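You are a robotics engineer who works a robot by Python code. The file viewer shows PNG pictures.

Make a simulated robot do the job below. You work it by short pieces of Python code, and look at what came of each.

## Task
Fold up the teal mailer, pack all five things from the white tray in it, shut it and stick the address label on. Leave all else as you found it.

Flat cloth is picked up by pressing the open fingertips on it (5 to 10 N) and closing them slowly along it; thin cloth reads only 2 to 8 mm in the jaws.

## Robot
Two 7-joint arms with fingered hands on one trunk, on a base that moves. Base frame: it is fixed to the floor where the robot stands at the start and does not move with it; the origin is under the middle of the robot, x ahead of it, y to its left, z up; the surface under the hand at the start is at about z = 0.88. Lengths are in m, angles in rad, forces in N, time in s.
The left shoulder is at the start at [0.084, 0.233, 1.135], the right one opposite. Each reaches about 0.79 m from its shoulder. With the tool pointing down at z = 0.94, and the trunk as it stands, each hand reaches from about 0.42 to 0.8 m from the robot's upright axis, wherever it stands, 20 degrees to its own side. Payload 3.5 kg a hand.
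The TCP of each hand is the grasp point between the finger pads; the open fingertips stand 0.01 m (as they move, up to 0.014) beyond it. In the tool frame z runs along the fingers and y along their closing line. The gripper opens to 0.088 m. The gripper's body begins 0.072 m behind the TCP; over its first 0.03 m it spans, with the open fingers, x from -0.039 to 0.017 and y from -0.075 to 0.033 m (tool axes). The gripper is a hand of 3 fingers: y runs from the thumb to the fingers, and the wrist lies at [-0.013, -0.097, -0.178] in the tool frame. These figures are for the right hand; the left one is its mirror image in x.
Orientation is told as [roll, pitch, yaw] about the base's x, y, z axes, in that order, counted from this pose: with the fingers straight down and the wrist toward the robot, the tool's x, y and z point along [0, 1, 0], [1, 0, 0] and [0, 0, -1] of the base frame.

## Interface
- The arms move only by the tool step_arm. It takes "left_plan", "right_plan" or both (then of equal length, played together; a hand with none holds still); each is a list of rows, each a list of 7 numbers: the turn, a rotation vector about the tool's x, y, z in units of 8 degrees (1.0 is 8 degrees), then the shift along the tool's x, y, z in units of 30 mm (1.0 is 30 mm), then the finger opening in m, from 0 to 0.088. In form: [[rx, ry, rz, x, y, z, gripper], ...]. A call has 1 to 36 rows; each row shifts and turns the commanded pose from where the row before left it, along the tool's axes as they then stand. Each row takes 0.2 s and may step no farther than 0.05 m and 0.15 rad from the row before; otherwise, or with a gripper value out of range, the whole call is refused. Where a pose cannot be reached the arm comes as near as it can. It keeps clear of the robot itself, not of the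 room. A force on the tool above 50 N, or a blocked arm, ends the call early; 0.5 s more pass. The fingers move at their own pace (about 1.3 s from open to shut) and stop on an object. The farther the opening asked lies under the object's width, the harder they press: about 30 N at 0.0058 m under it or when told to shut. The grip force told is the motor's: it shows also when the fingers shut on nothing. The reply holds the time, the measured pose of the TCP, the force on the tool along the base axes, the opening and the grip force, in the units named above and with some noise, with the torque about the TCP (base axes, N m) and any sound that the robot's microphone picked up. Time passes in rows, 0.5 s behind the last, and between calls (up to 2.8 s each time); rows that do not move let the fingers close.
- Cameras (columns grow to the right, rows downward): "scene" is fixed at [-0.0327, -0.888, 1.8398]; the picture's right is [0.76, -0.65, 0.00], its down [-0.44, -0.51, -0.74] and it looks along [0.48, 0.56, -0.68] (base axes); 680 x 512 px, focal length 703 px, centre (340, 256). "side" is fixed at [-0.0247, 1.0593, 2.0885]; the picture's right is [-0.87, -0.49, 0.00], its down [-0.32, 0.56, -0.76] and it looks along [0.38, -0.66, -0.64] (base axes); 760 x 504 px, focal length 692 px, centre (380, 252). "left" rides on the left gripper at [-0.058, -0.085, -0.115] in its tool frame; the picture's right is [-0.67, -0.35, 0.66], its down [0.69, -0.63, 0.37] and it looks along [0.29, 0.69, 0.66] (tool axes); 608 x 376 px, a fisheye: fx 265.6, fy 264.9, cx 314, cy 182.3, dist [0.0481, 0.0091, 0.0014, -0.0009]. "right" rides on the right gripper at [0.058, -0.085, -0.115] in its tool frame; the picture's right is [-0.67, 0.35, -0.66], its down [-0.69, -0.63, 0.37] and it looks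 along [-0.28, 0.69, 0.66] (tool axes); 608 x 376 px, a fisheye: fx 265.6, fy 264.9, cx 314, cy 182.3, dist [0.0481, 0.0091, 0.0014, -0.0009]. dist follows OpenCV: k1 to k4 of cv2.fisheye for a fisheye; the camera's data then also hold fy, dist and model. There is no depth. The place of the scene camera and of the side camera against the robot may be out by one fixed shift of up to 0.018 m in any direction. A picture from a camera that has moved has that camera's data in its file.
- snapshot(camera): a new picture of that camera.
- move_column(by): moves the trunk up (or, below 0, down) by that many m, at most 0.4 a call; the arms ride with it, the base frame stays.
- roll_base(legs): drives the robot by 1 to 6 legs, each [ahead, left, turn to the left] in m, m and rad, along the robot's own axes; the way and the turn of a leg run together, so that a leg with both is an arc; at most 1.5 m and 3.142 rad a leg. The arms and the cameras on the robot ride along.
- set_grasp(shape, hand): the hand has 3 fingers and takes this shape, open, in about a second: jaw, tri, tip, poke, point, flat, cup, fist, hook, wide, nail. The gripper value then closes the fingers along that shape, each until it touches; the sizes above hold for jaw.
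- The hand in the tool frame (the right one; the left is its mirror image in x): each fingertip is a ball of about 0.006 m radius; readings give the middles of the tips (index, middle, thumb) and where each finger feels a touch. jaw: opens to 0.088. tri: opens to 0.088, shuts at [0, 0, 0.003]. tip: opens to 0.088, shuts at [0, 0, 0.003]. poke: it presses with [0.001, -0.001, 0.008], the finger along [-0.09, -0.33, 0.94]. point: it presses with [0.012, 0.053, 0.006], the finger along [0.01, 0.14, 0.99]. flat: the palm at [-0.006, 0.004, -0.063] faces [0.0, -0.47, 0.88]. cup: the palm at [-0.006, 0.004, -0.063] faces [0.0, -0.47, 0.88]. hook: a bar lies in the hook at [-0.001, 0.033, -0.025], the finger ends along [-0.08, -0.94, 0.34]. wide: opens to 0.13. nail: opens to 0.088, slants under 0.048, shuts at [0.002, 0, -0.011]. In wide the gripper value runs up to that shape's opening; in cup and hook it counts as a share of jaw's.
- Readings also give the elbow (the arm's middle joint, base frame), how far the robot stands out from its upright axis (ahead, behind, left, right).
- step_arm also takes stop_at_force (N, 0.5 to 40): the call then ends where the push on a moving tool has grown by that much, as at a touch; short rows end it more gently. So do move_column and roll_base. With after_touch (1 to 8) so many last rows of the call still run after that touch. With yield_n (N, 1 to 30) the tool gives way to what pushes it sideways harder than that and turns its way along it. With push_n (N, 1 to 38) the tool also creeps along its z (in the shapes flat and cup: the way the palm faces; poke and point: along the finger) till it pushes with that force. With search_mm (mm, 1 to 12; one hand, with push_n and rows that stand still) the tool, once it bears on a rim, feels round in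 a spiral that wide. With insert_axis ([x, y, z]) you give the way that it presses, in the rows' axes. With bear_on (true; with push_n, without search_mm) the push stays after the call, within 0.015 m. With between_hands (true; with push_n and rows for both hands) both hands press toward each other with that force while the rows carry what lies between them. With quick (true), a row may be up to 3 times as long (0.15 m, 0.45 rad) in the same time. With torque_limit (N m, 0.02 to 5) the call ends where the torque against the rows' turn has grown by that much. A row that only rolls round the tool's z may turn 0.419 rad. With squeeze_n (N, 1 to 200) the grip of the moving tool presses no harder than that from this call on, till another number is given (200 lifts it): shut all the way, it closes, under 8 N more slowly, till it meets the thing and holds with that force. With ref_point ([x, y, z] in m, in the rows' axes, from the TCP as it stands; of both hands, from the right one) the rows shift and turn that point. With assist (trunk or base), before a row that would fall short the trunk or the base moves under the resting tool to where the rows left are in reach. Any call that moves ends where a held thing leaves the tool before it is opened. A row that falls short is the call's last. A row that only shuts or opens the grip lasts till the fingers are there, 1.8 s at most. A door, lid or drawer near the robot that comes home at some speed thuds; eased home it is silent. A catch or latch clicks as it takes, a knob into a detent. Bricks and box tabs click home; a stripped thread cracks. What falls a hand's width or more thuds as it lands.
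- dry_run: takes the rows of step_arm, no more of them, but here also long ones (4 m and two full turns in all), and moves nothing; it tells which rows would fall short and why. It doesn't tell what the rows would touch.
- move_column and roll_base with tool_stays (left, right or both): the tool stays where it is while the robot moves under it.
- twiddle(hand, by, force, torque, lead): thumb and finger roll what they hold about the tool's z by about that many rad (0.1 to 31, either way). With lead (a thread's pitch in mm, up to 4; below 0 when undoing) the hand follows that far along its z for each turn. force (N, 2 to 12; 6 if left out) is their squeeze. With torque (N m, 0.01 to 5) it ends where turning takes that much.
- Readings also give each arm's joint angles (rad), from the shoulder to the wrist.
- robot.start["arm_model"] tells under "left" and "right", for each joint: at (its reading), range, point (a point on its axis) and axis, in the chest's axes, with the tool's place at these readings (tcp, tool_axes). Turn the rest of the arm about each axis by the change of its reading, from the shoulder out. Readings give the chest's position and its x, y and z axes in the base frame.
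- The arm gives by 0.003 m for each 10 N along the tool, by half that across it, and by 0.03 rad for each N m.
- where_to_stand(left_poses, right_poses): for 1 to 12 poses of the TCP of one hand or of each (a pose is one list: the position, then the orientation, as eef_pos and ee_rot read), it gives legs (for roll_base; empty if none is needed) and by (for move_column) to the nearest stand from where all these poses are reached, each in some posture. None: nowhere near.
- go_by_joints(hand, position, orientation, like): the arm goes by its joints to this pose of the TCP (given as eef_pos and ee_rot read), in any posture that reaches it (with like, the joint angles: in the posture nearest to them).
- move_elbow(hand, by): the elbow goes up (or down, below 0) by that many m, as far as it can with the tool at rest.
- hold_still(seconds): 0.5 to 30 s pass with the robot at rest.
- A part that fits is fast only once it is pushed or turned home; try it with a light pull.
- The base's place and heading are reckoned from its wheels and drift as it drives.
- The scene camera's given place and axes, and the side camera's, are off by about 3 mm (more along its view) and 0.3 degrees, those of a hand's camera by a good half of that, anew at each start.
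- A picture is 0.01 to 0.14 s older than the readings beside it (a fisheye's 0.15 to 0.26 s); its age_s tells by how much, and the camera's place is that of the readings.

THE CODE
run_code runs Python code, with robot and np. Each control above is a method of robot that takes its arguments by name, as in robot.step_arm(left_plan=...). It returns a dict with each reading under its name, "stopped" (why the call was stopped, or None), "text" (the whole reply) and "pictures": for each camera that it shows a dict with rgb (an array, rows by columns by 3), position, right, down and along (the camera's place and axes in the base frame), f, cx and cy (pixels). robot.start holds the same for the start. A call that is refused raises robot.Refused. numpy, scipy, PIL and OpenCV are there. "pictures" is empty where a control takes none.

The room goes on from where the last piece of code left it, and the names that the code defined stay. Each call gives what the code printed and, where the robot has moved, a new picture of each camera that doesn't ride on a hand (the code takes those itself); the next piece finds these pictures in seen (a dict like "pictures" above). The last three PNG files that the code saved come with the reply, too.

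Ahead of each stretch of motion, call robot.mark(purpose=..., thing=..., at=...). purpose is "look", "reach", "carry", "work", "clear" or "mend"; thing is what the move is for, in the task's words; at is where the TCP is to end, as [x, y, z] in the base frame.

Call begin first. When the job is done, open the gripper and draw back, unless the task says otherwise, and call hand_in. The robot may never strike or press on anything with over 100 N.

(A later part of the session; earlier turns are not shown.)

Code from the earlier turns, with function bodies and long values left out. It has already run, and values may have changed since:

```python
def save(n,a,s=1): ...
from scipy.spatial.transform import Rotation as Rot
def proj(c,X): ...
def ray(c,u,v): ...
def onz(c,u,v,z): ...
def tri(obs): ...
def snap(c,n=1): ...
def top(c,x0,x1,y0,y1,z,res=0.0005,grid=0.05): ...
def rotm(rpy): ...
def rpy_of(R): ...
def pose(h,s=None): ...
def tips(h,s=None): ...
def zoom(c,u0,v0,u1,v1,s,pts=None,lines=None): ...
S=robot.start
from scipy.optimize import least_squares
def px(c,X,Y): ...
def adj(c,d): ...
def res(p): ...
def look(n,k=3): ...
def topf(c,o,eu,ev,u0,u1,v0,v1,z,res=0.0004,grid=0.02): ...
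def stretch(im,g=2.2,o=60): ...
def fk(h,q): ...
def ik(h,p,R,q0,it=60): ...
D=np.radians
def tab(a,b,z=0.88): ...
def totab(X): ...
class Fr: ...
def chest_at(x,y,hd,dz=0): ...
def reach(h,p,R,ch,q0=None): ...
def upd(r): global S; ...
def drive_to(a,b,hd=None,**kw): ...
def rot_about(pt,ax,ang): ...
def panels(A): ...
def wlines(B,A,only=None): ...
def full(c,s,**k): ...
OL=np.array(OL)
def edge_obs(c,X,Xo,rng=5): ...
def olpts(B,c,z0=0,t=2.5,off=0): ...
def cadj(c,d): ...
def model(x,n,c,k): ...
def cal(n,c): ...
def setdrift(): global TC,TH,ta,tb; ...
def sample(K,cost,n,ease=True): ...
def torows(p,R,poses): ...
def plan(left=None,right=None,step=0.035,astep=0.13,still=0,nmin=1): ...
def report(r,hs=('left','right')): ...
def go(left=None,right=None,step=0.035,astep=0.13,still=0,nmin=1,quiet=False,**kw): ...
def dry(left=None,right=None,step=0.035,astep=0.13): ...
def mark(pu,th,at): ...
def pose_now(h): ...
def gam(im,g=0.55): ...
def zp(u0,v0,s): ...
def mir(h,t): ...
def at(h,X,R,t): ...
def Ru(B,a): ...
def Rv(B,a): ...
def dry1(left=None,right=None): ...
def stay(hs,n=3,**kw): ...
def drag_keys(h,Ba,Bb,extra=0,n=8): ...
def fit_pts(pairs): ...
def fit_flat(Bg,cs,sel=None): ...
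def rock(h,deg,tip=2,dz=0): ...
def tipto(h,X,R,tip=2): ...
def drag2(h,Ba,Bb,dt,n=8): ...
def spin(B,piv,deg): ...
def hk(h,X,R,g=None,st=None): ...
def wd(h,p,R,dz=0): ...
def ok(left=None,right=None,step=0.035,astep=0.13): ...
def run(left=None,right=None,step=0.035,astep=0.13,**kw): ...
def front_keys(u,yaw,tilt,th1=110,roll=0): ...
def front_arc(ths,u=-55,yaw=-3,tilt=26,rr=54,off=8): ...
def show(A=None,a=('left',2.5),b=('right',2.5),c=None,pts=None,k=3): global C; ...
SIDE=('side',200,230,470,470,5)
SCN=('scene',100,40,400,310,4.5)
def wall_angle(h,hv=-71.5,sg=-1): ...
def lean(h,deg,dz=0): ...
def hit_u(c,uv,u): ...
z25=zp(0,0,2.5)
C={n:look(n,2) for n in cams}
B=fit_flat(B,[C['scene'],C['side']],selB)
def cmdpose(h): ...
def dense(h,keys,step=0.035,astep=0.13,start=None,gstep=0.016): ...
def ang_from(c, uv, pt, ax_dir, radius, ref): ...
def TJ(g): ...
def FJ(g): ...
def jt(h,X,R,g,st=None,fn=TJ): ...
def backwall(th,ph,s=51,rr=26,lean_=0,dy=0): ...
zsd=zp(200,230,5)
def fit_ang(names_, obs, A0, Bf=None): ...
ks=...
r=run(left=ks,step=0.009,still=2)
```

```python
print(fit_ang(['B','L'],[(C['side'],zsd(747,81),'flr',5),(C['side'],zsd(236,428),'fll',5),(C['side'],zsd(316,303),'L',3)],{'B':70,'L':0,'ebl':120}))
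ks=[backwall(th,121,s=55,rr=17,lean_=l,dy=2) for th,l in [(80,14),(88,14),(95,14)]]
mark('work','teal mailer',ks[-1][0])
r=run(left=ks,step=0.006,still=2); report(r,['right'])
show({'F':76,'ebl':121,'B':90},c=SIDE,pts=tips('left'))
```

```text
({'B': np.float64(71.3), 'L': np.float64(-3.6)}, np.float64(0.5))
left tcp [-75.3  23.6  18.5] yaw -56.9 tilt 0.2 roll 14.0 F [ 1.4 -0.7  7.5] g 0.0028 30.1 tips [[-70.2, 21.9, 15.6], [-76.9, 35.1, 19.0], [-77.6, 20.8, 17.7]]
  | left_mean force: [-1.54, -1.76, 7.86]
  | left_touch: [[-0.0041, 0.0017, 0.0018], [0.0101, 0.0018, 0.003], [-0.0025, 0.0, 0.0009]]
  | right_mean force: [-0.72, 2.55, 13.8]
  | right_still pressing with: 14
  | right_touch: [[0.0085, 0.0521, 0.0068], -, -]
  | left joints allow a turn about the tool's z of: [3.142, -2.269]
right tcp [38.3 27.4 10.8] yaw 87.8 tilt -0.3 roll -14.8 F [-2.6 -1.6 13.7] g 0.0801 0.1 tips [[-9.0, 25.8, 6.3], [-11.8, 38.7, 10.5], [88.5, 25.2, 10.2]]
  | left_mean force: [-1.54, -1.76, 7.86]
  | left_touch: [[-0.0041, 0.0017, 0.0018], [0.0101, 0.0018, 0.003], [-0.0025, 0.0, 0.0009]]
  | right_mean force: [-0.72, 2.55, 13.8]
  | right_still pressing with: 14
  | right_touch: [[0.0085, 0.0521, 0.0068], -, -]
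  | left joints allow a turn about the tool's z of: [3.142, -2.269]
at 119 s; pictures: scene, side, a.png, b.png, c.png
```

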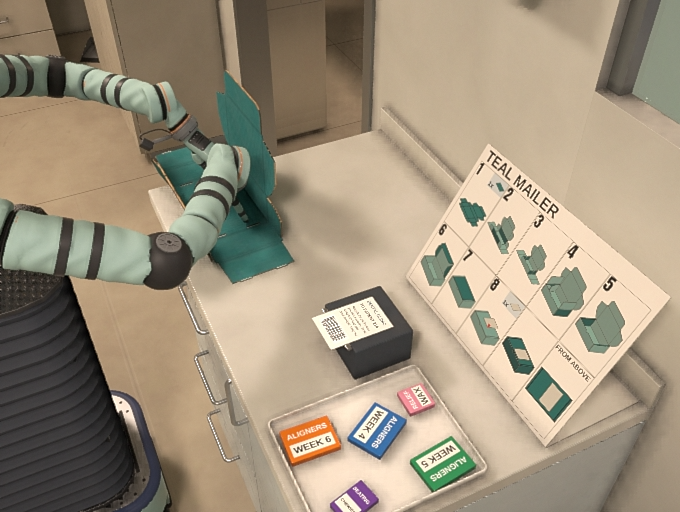

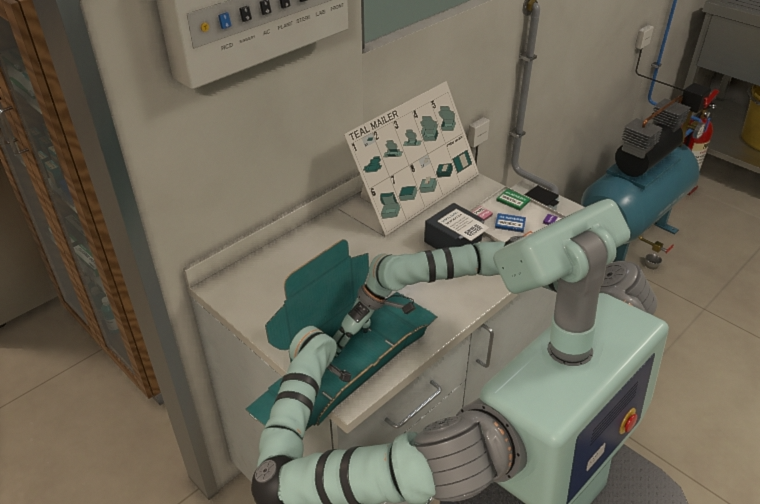

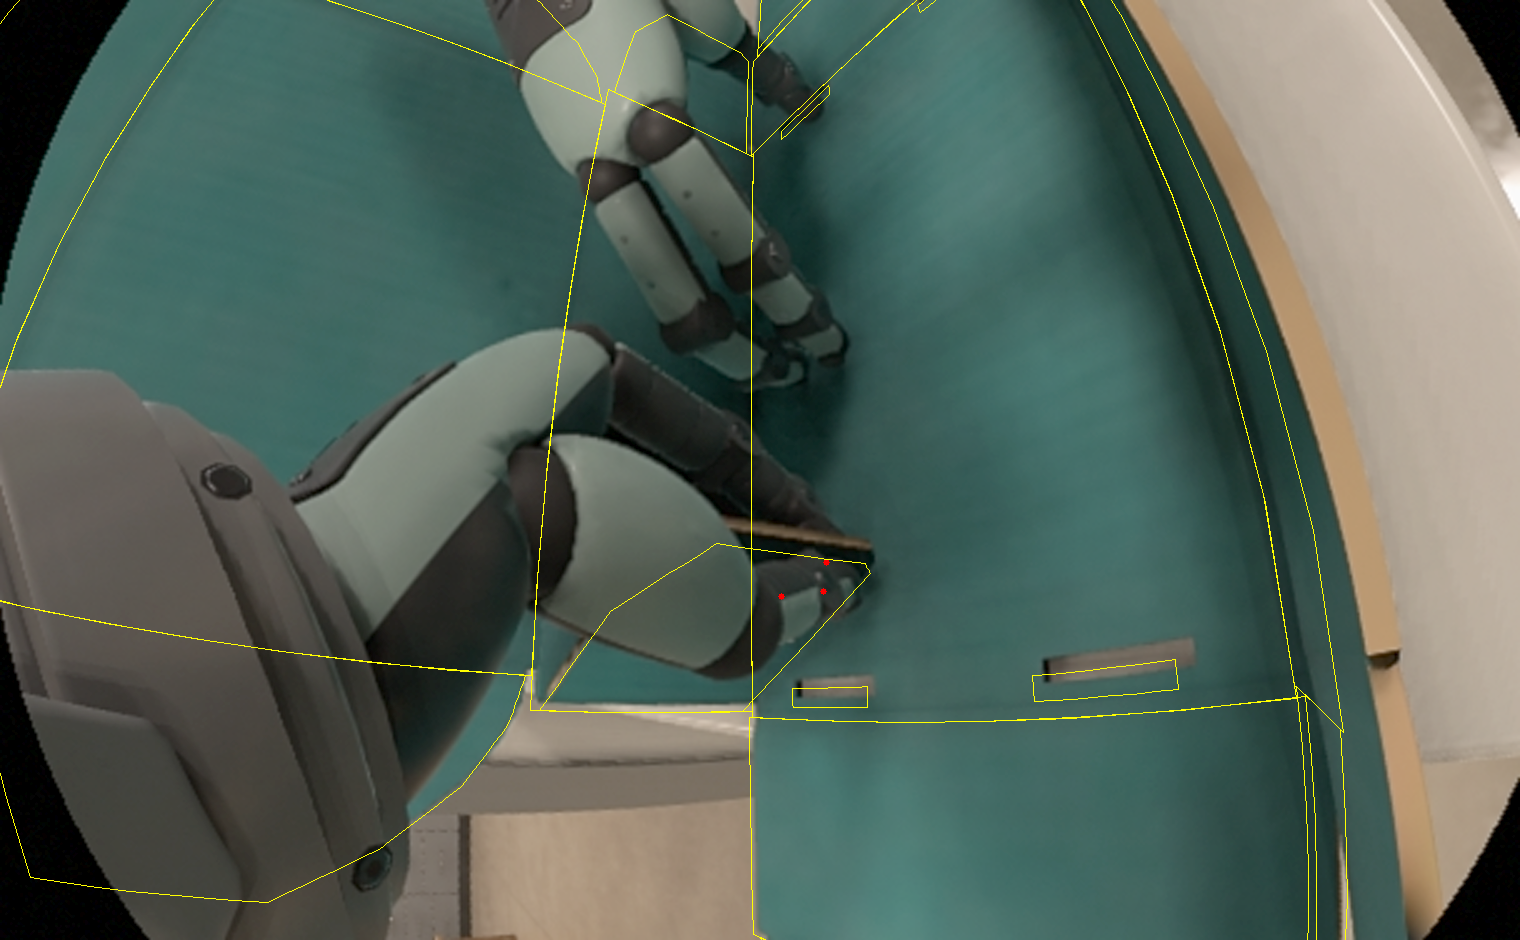

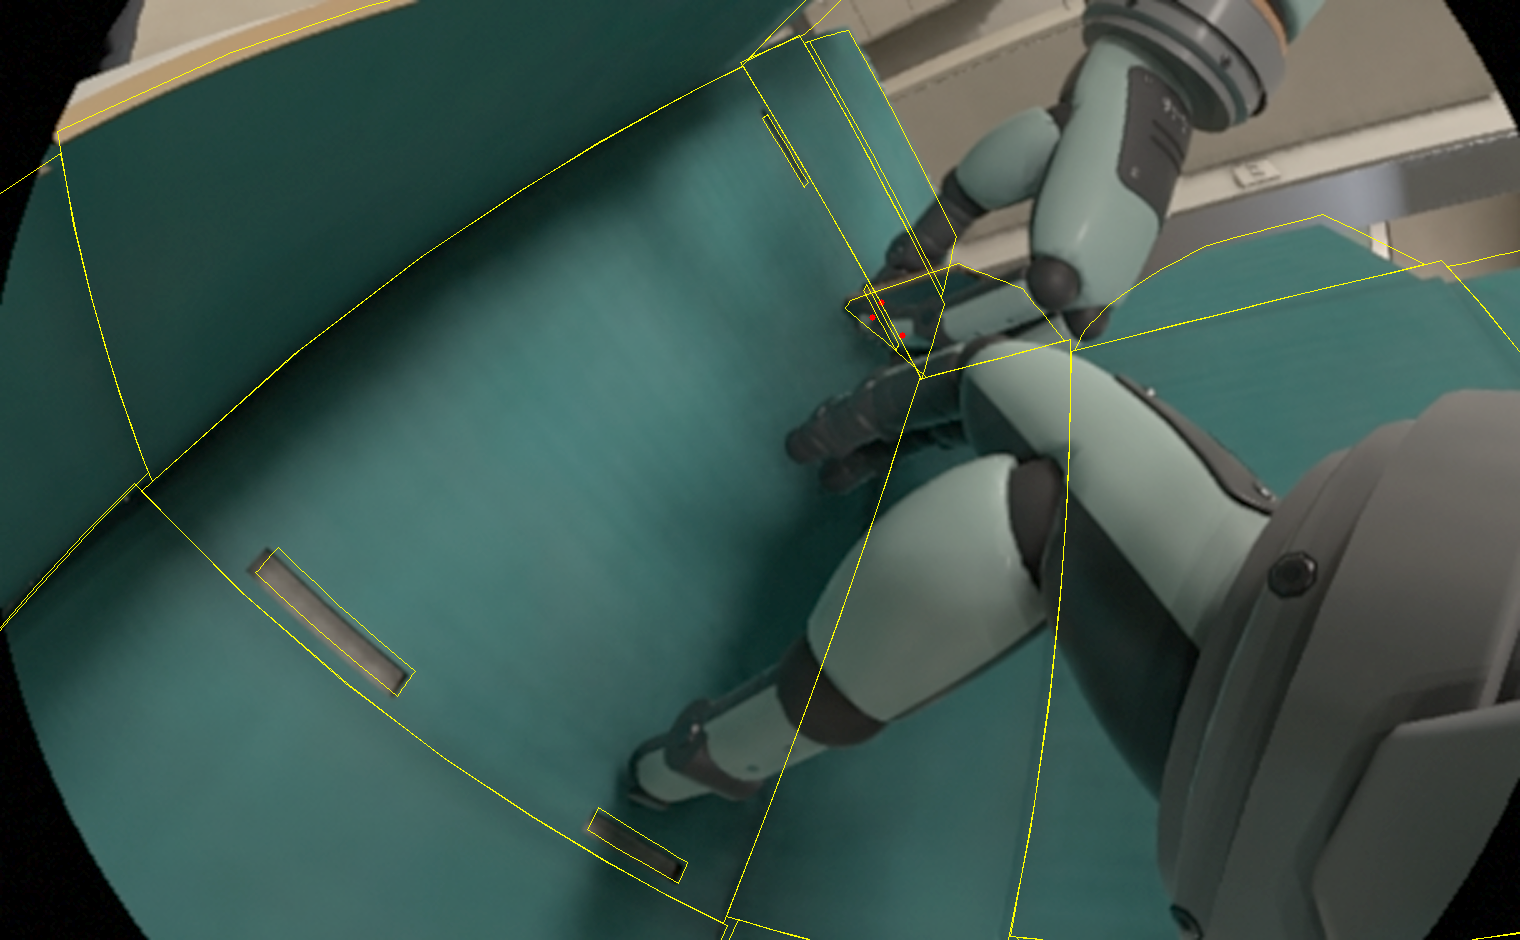

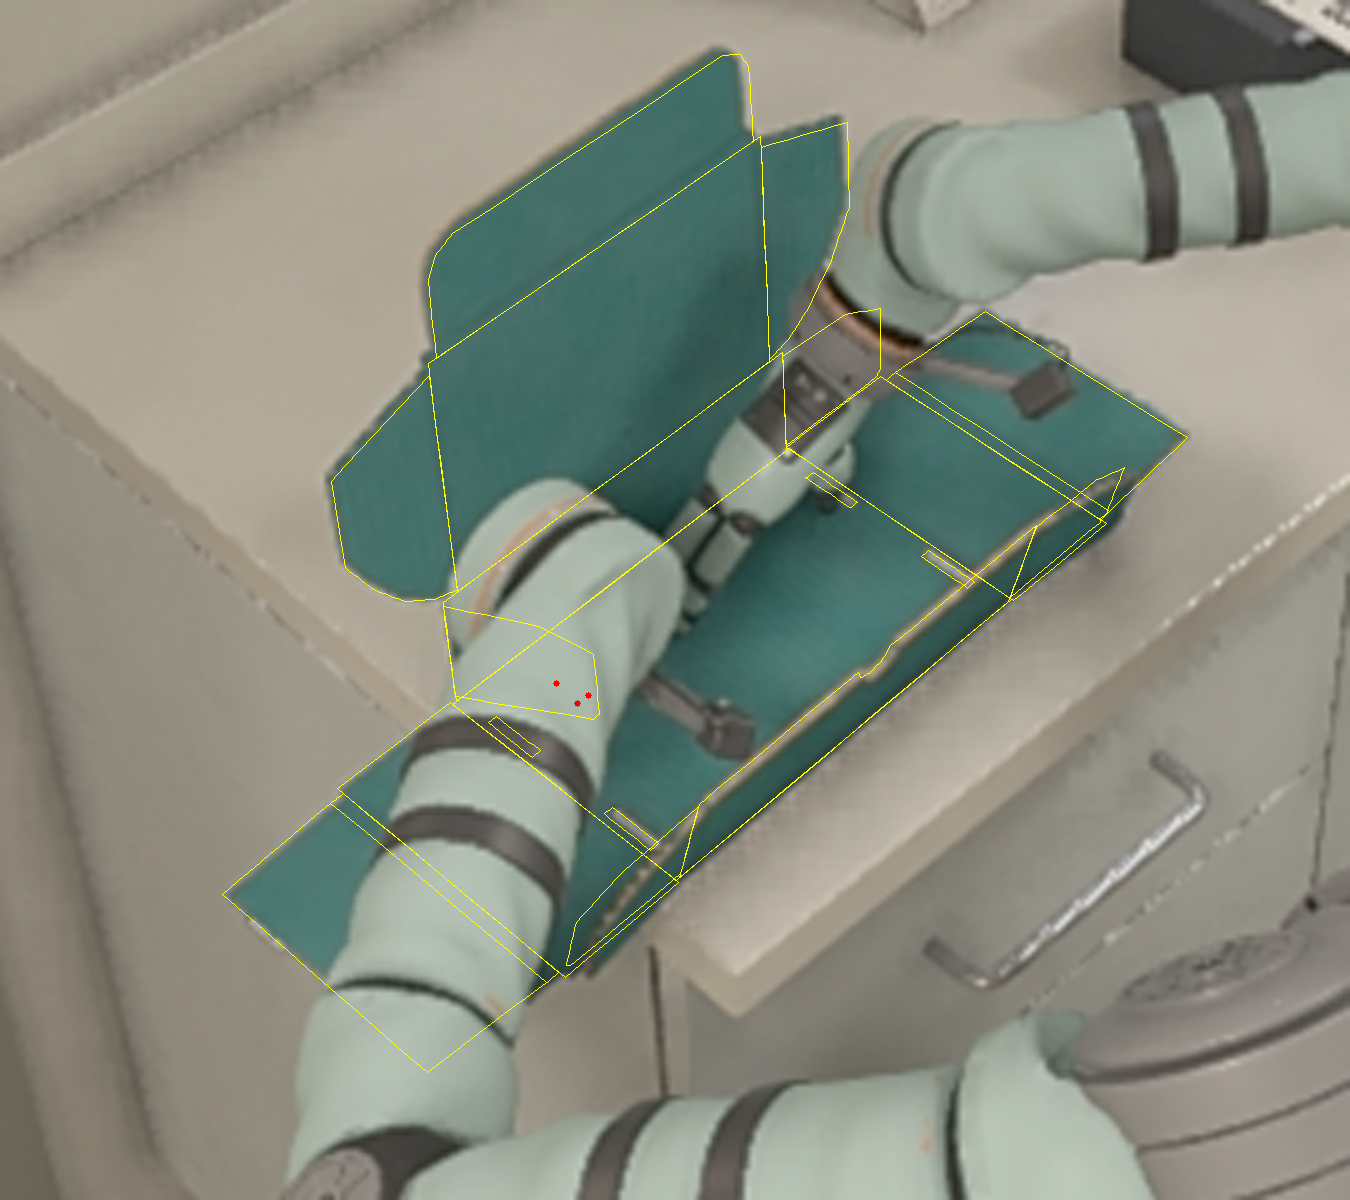

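```python
def front_angle(c,uv): return ang_from(c,uv,(-71.5,1.5),'u',65.5,-1)
print('front',front_angle(C['side'],zsd(935,612)),front_angle(C['side'],zsd(780,738)))
pL,RL=cmdpose('left'); piv=pL+RL@np.array([0,0,0.003]); ROT=-20.5
Bn=spin(B,piv,ROT); print([(n,(totab(Bn.p(*q,0))[:2]*1000).round().tolist()) for n,q in [('c',(0,0)),('corner',(243.5,-65.5)),('FR',(108,-71.5)),('FL',(-108,-71.5)),('hold',(-75,24))]])
mark('reach','teal mailer',B.p(45,-52,16))
pr=B.inv(pose('right')[0])
r=run(right=[(B.p(pr[0],pr[1]-2,20),None,0.088,0.01),jt('right',B.p(90,-40,17),B.R(80,0,-4),0.088,0.02),jt('right',B.p(90,-63,15),B.R(76,0,0),0.088,0.015)]); report(r,['left'])
kr=[];kl=[]
pL,RL=cmdpose('left')
for s in np.linspace(0,1,6)[1:]:
    Bs=spin(B,piv,ROT*s); Rz=Rot.from_euler('z',D(ROT*s)).as_matrix()
    kr.append(jt('right',Bs.p(90,-67.5,15),Bs.R(76),0.088)); kl.append((piv+Rz@(pL-piv),Rz@RL))
mark('carry','teal mailer',kr[-1][0])
r=run(left=kl,right=kr,step=0.009,astep=0.05,quiet=True); Bp=B; B=Bn; report(r)
show({'F':75,'ebl':121,'B':90},c=SIDE,pts=tips('left'))
```

```text
front (np.float64(0.1433492497537506), np.float64(75.5)) (np.float64(0.14730562014278364), np.float64(76.0))
[('c', [103.0, 103.0]), ('corner', [315.0, -35.0]), ('FR', [184.0, 1.0]), ('FL', [-22.0, 68.0]), ('hold', [39.0, 149.0])]
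right tcp [ 44.4 -47.4  14.6] yaw 75.9 tilt -1.4 roll -0.3 F [ 0.3 -0.2 -0.3] g 0.0798 0.0 tips [[-4.3, -40.3, 11.1], [-2.2, -26.2, 10.9], [93.0, -58.9, 14.4]]
  | left_touch: [[-0.0037, 0.0021, 0.0014], [0.0089, 0.0022, 0.0017], [-0.0026, -0.0011, 0.0006]]
  | right joints allow a turn about the tool's z of: [1.92, -2.793]
left tcp [-74.3  23.   17.2] yaw -56.8 tilt -0.1 roll 13.6 F [ 1.2 -1.5  5.7] g 0.0024 30.3 tips [[-68.8, 23.0, 14.3], [-75.8, 33.4, 16.1], [-76.7, 20.2, 16.4]]
  | left_touch: [[-0.0037, 0.0021, 0.0014], [0.0089, 0.0022, 0.0017], [-0.0026, -0.0011, 0.0006]]
  | right joints allow a turn about the tool's z of: [1.92, -2.793]
left tcp [-75.4  23.7  16.6] yaw -56.7 tilt -0.1 roll 13.6 F [-0.6 -0.9  4.9] g 0.0021 30.1 tips [[-69.5, 24.0, 13.9], [-77.4, 33.1, 16.6], [-78.5, 19.2, 15.6]]
right tcp [ 41.2 -58.2  18.3] yaw 76.1 tilt -0.2 roll 0.2 F [0.5 0.8 1.2] g 0.0779 0.0 tips [[-7.6, -51.3, 15.8], [-5.6, -37.3, 15.6], [88.4, -70.1, 18.5]]
  | left_touch: [[-0.0045, 0.0025, 0.0019], [0.008, 0.0002, 0.0023], [-0.0025, -0.0008, 0.0016]]
  | right_touch: [-, -, [0.0041, -0.0551, 0.0045]]
  | left joints allow a turn about the tool's z of: [3.491, -1.92]
  | right joints allow a turn about the tool's z of: [1.396, -2.793]
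at 126 s; pictures: scene, side, a.png, b.png, c.png
```

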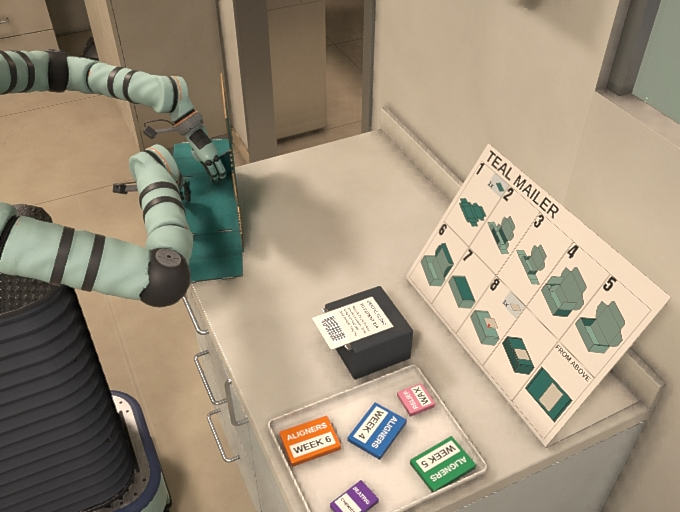

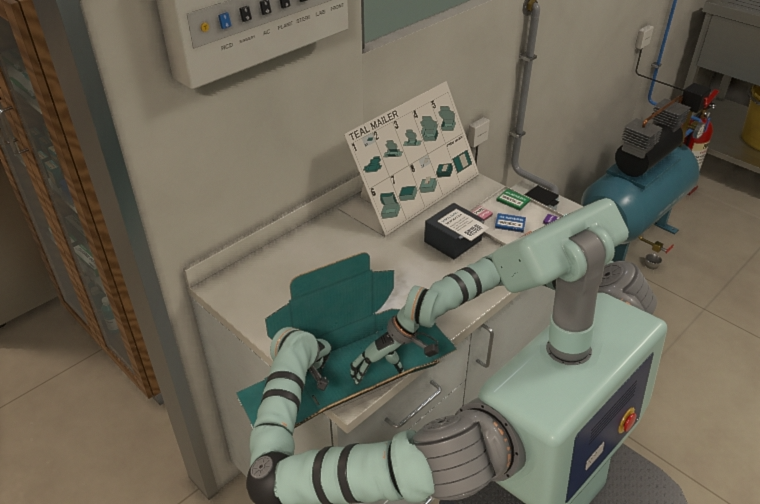

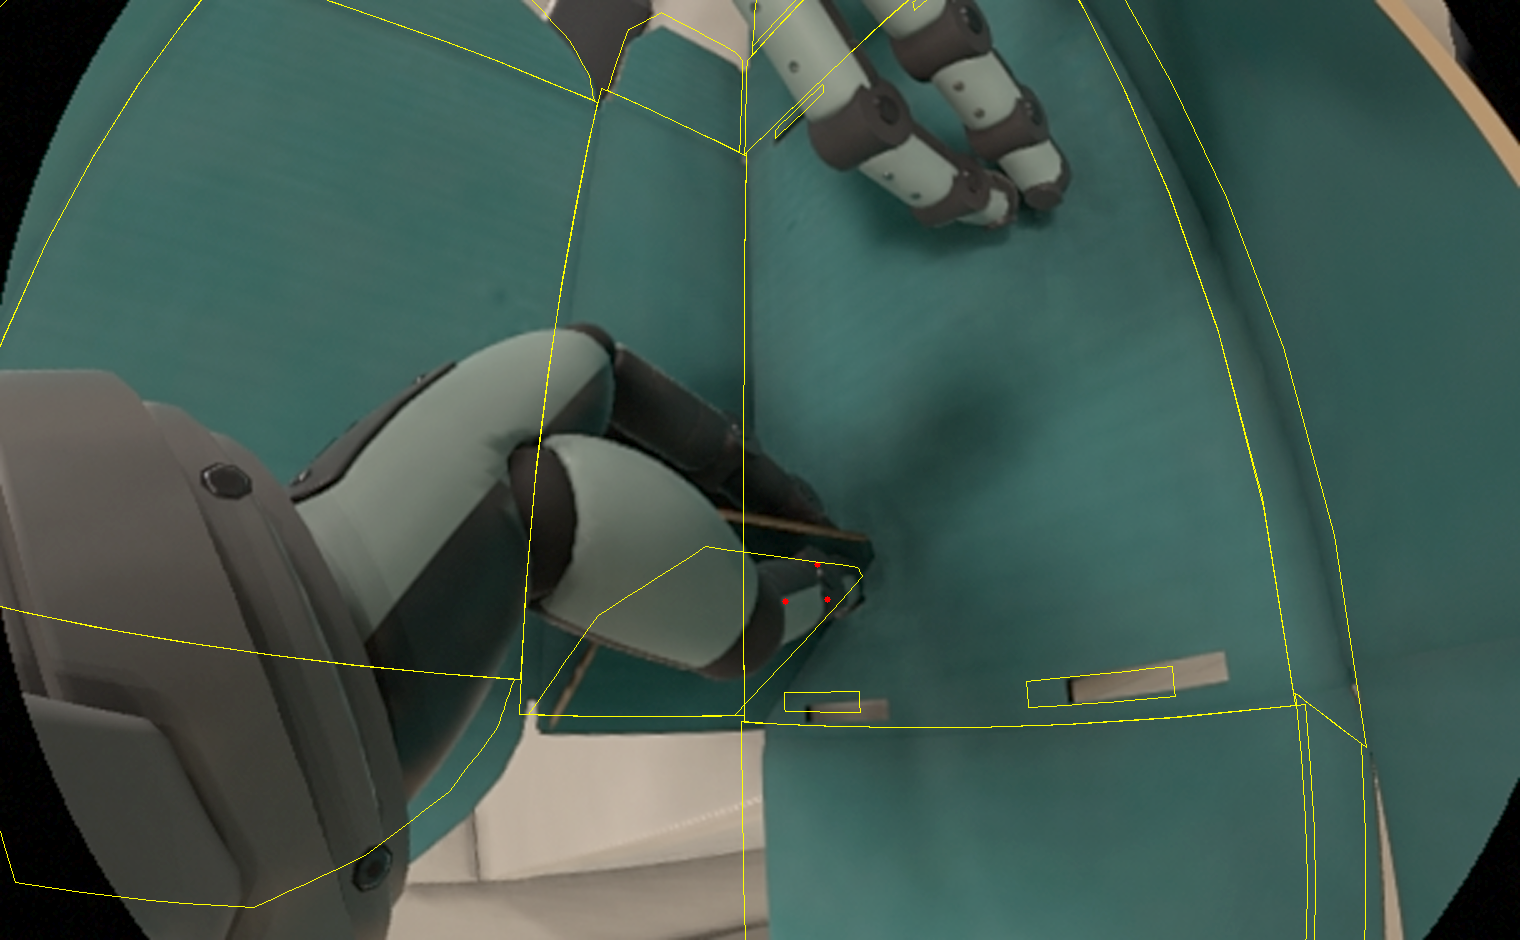

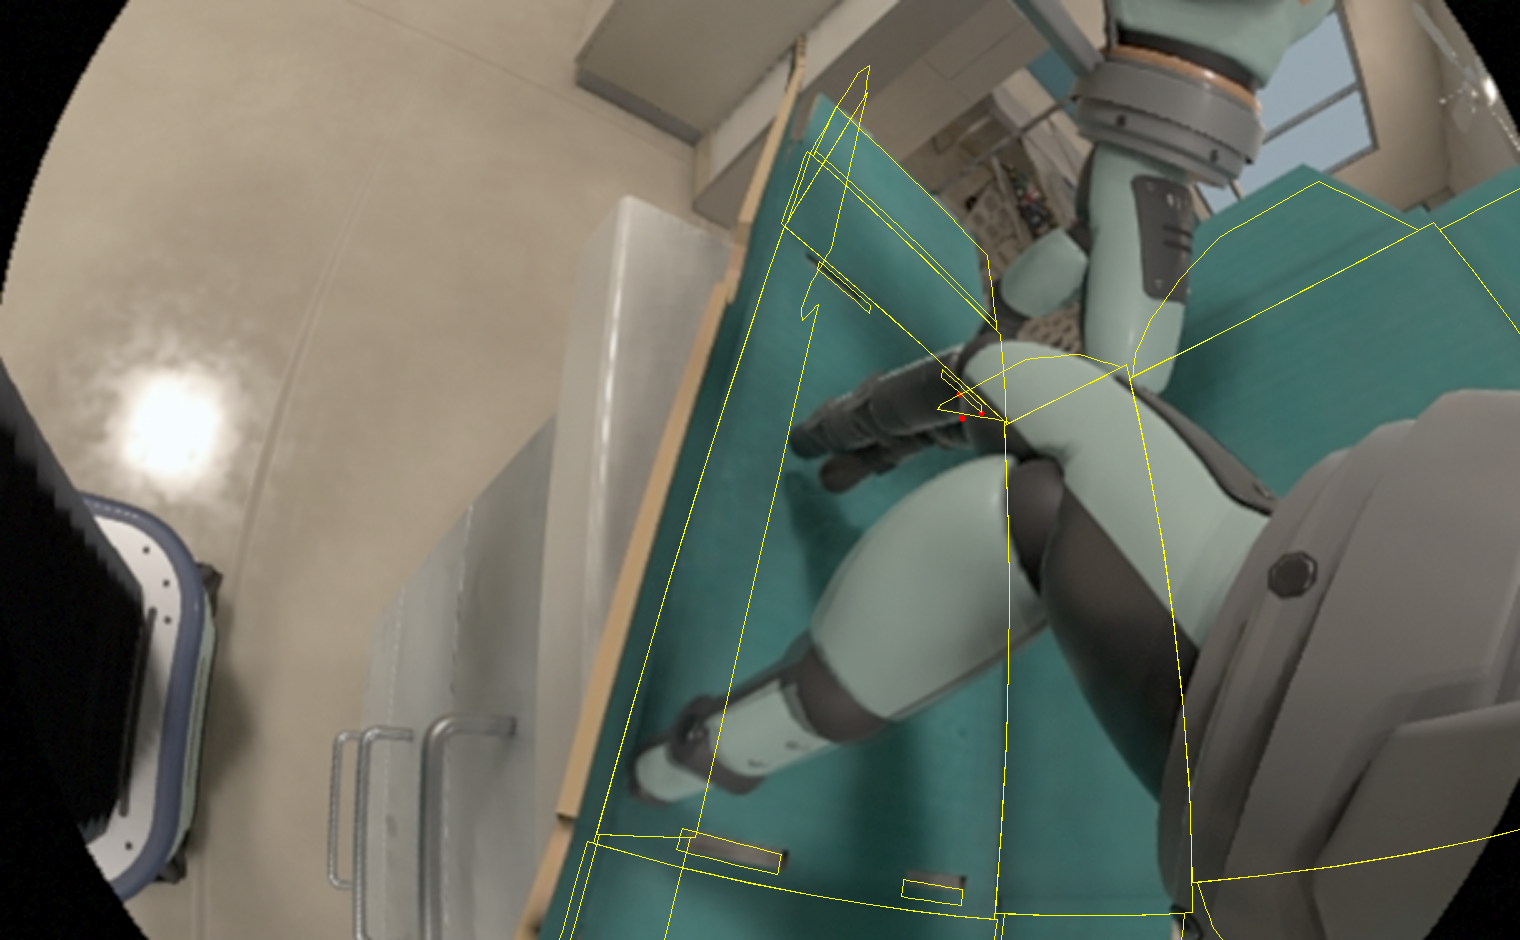

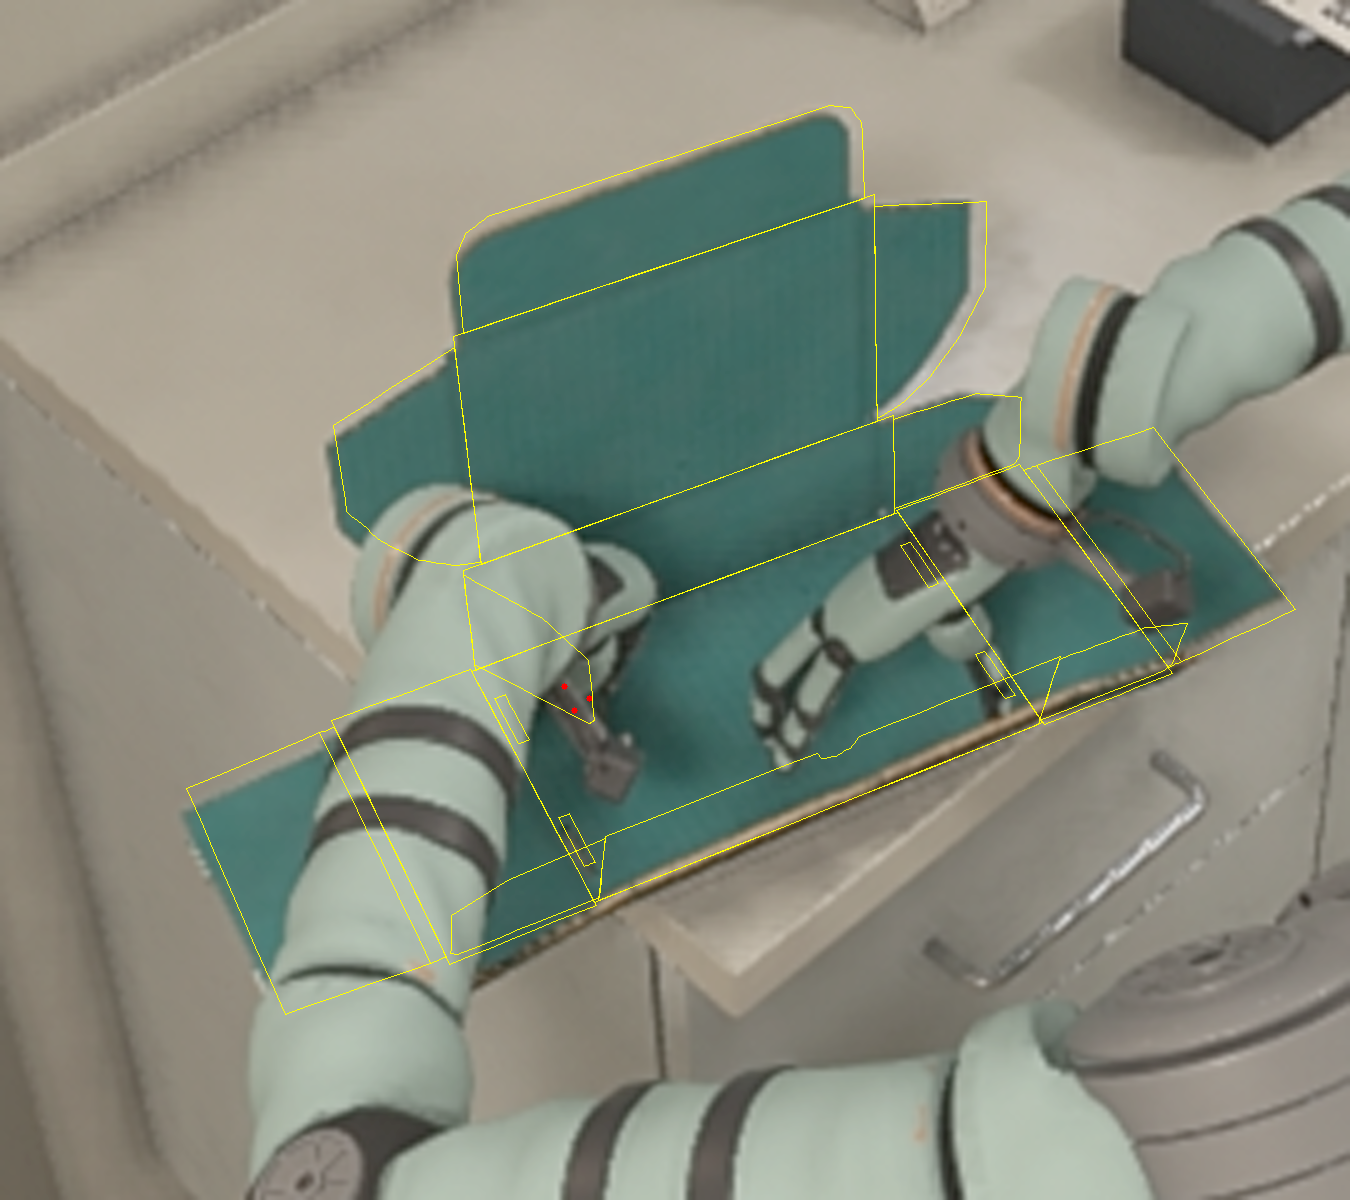

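```python
import inspect
cs=look('scene',3); cd=look('side',3)
save('a.png',full(cs,2)); save('b.png',full(cd,2))
print({k:v for k,v in S.items() if k not in('text','pictures')})
```

```text
{'stopped': None, 'time_s': 124.1, 'left_eef_pos': [0.6035, 0.2607, 0.8966], 'left_ee_rot': [0.237, 0.002, -1.587], 'left_ft_force': [-0.4, 1.0, 4.9], 'left_torque': [0.02, -0.03, 0.04], 'left_grip_width': 0.0021, 'left_gripper_force': 30.1, 'left_shape': 'jaw', 'left_fingertips': [[-0.0036, 0.0051, 0.0019], [0.0086, 0.0035, 0.0021], [-0.0023, -0.0051, 0.0005]], 'left_touch': [[-0.0045, 0.0025, 0.0019], [0.008, 0.0002, 0.0023], [-0.0025, -0.0008, 0.0016]], 'left_joint angles': [0.939, 0.834, -0.901, 1.658, 1.545, -1.08, -0.239], 'left_elbow': [0.4374, 0.6101, 1.08], 'right_eef_pos': [0.4701, 0.2104, 0.8983], 'right_ee_rot': [0.004, 0.004, 0.731], 'right_ft_force': [0.4, -0.9, 1.2], 'right_torque': [0.0, 0.04, 0.03], 'right_grip_width': 0.0779, 'right_gripper_force': 0.0, 'right_shape': 'jaw', 'right_fingertips': [[0.005, 0.0491, 0.0023], [-0.0091, 0.0505, 0.0025], [0.0002, -0.0486, 0.0]], 'right_touch': [None, None, [0.0041, -0.0551, 0.0045]], 'right_joint angles': [1.087, 0.602, -1.161, 1.909, 1.192, -1.237, 0.845], 'right_elbow': [0.2651, -0.1172, 1.0727], "left joints allow a turn about the tool's z of": [3.491, -1.92], "right joints allow a turn about the tool's z of": [1.396, -2.793], 'trunk travel left (down, up)': [-0.27, 0.184], 'robot x, y, heading': [0.0612, 0.2954, -0.282], 'stands out': [0.551, 0.232, 0.483, 0.394], 'chest position': [0.0605, 0.293, 1.1952], 'chest axes': [[0.9572, -0.2738, -0.0934], [0.275, 0.9614, -0.0002], [0.0899, -0.0255, 0.9956]]}
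at 126 s; pictures: a.png, b.png
```

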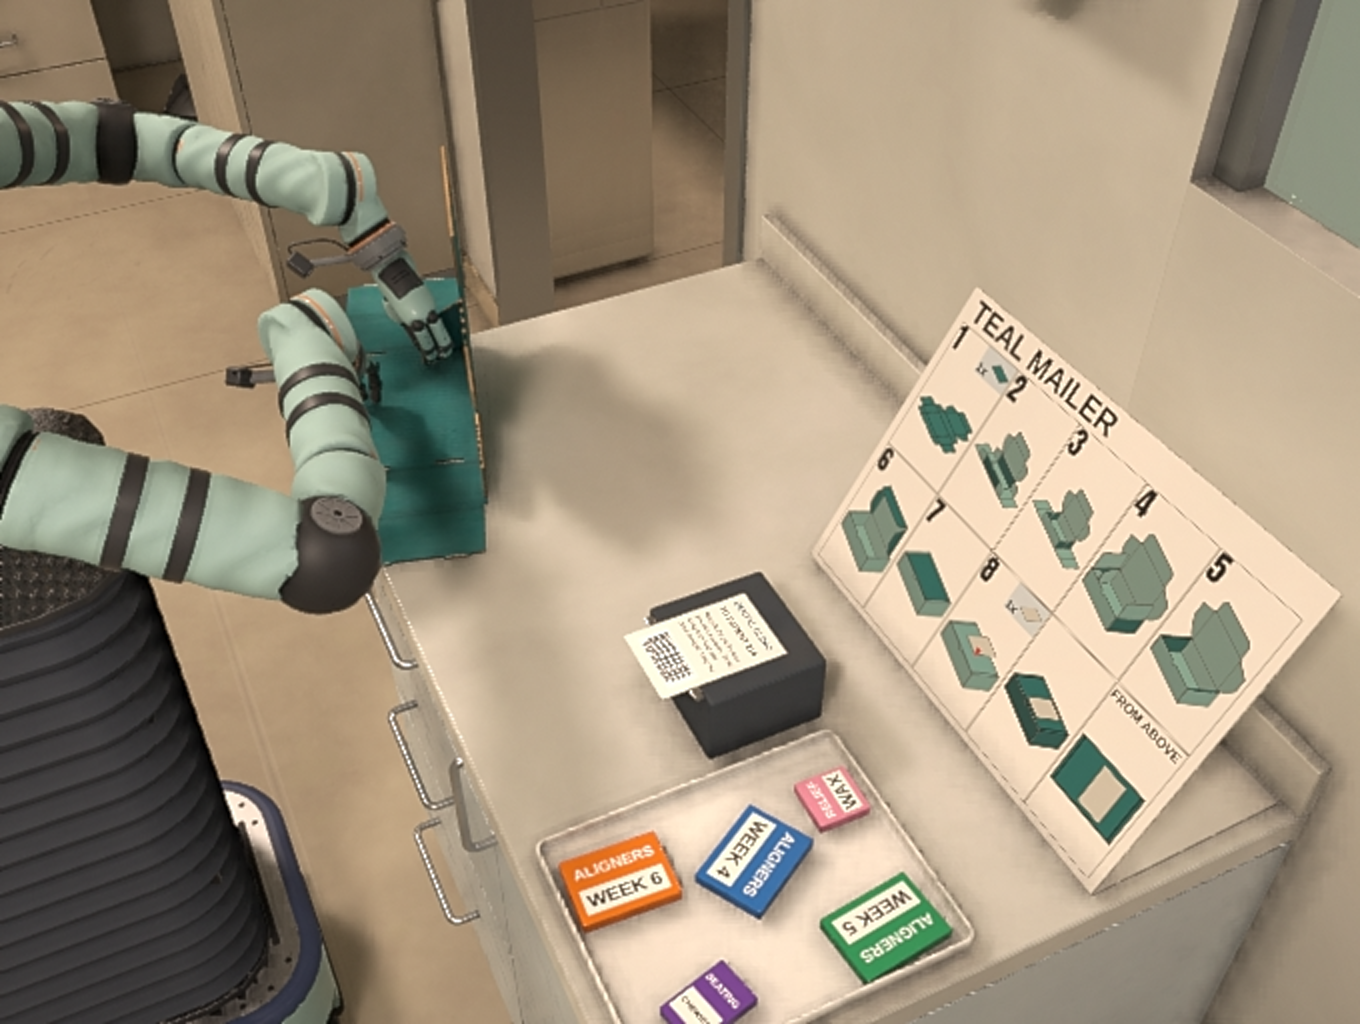

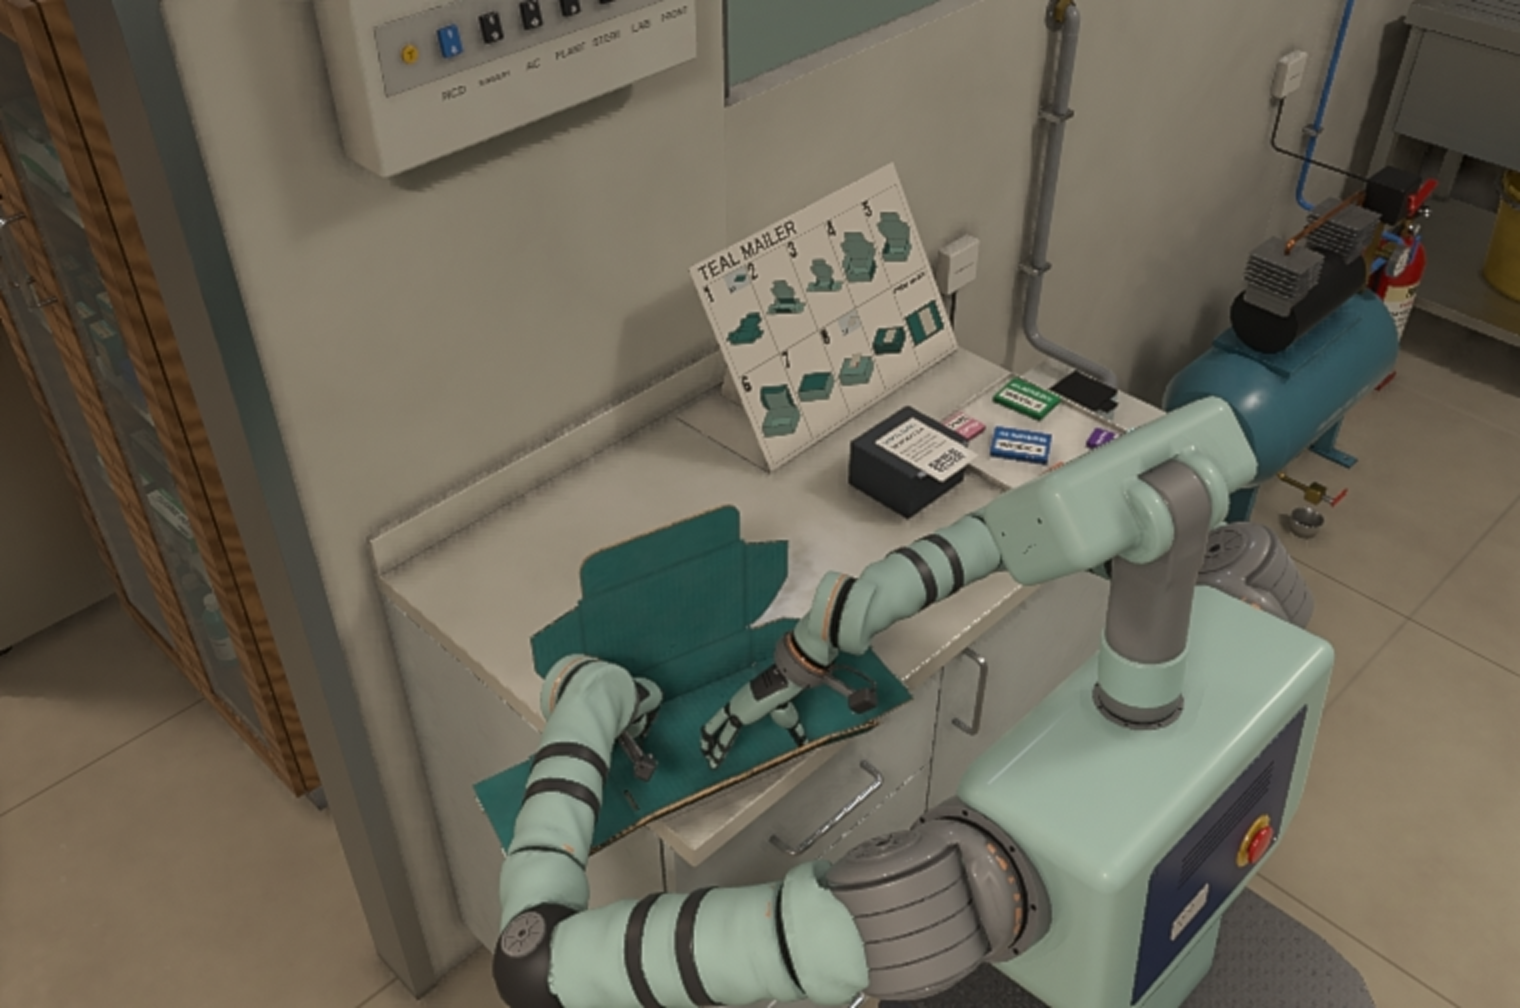

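```python
print(SIDE,SCN, OL.shape if hasattr(OL,'shape') else len(OL))
print(np.array(OL)[::6].round(0).tolist())
A={'F':55,'B':89,'ebl':124}
show(A,a=('left',2.2),b=('right',2.2),c=SIDE)
```

```text
('side', 200, 230, 470, 470, 5) ('scene', 100, 40, 400, 310, 4.5) (200, 4)
[[12.0, -136.0, 0.0, -1.0], [32.0, -136.0, 0.0, -1.0], [51.0, -136.0, 0.0, -1.0], [71.0, -136.0, 0.0, -1.0], [91.0, -136.0, 0.0, -1.0], [108.0, -134.0, 0.0, -1.0], [131.0, -132.0, 0.0, -1.0], [173.0, -115.0, 1.0, -0.0], [173.0, -90.0, 1.0, -0.0], [191.0, -69.0, 0.0, -1.0], [212.0, -67.0, 0.0, -1.0], [234.0, -66.0, 0.0, -1.0], [244.0, -55.0, 1.0, -0.0], [244.0, -4.0, 1.0, -0.0], [244.0, 20.0, 1.0, -0.0], [227.0, 66.0, 0.0, 1.0], [205.0, 68.0, 0.0, 1.0], [184.0, 69.0, 0.0, 1.0], [173.0, 99.0, 1.0, -0.0], [147.0, 132.0, 0.0, 1.0], [127.0, 156.0, 1.0, -1.0], [140.0, 173.0, 1.0, -0.0], [152.0, 196.0, 1.0, -0.0], [153.0, 216.0, 1.0, -0.0], [153.0, 239.0, 1.0, -0.0], [143.0, 254.0, 0.0, 1.0], [122.0, 261.0, 0.0, 1.0], [101.0, 269.0, 0.0, 1.0], [93.0, 296.0, 1.0, 0.0], [92.0, 318.0, 1.0, 0.0], [61.0, 335.0, 0.0, 1.0], [41.0, 335.0, 0.0, 1.0], [20.0, 335.0, 0.0, 1.0], [0.0, 335.0, 0.0, 1.0]]
at 126 s; pictures: a.png, b.png, c.png
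```

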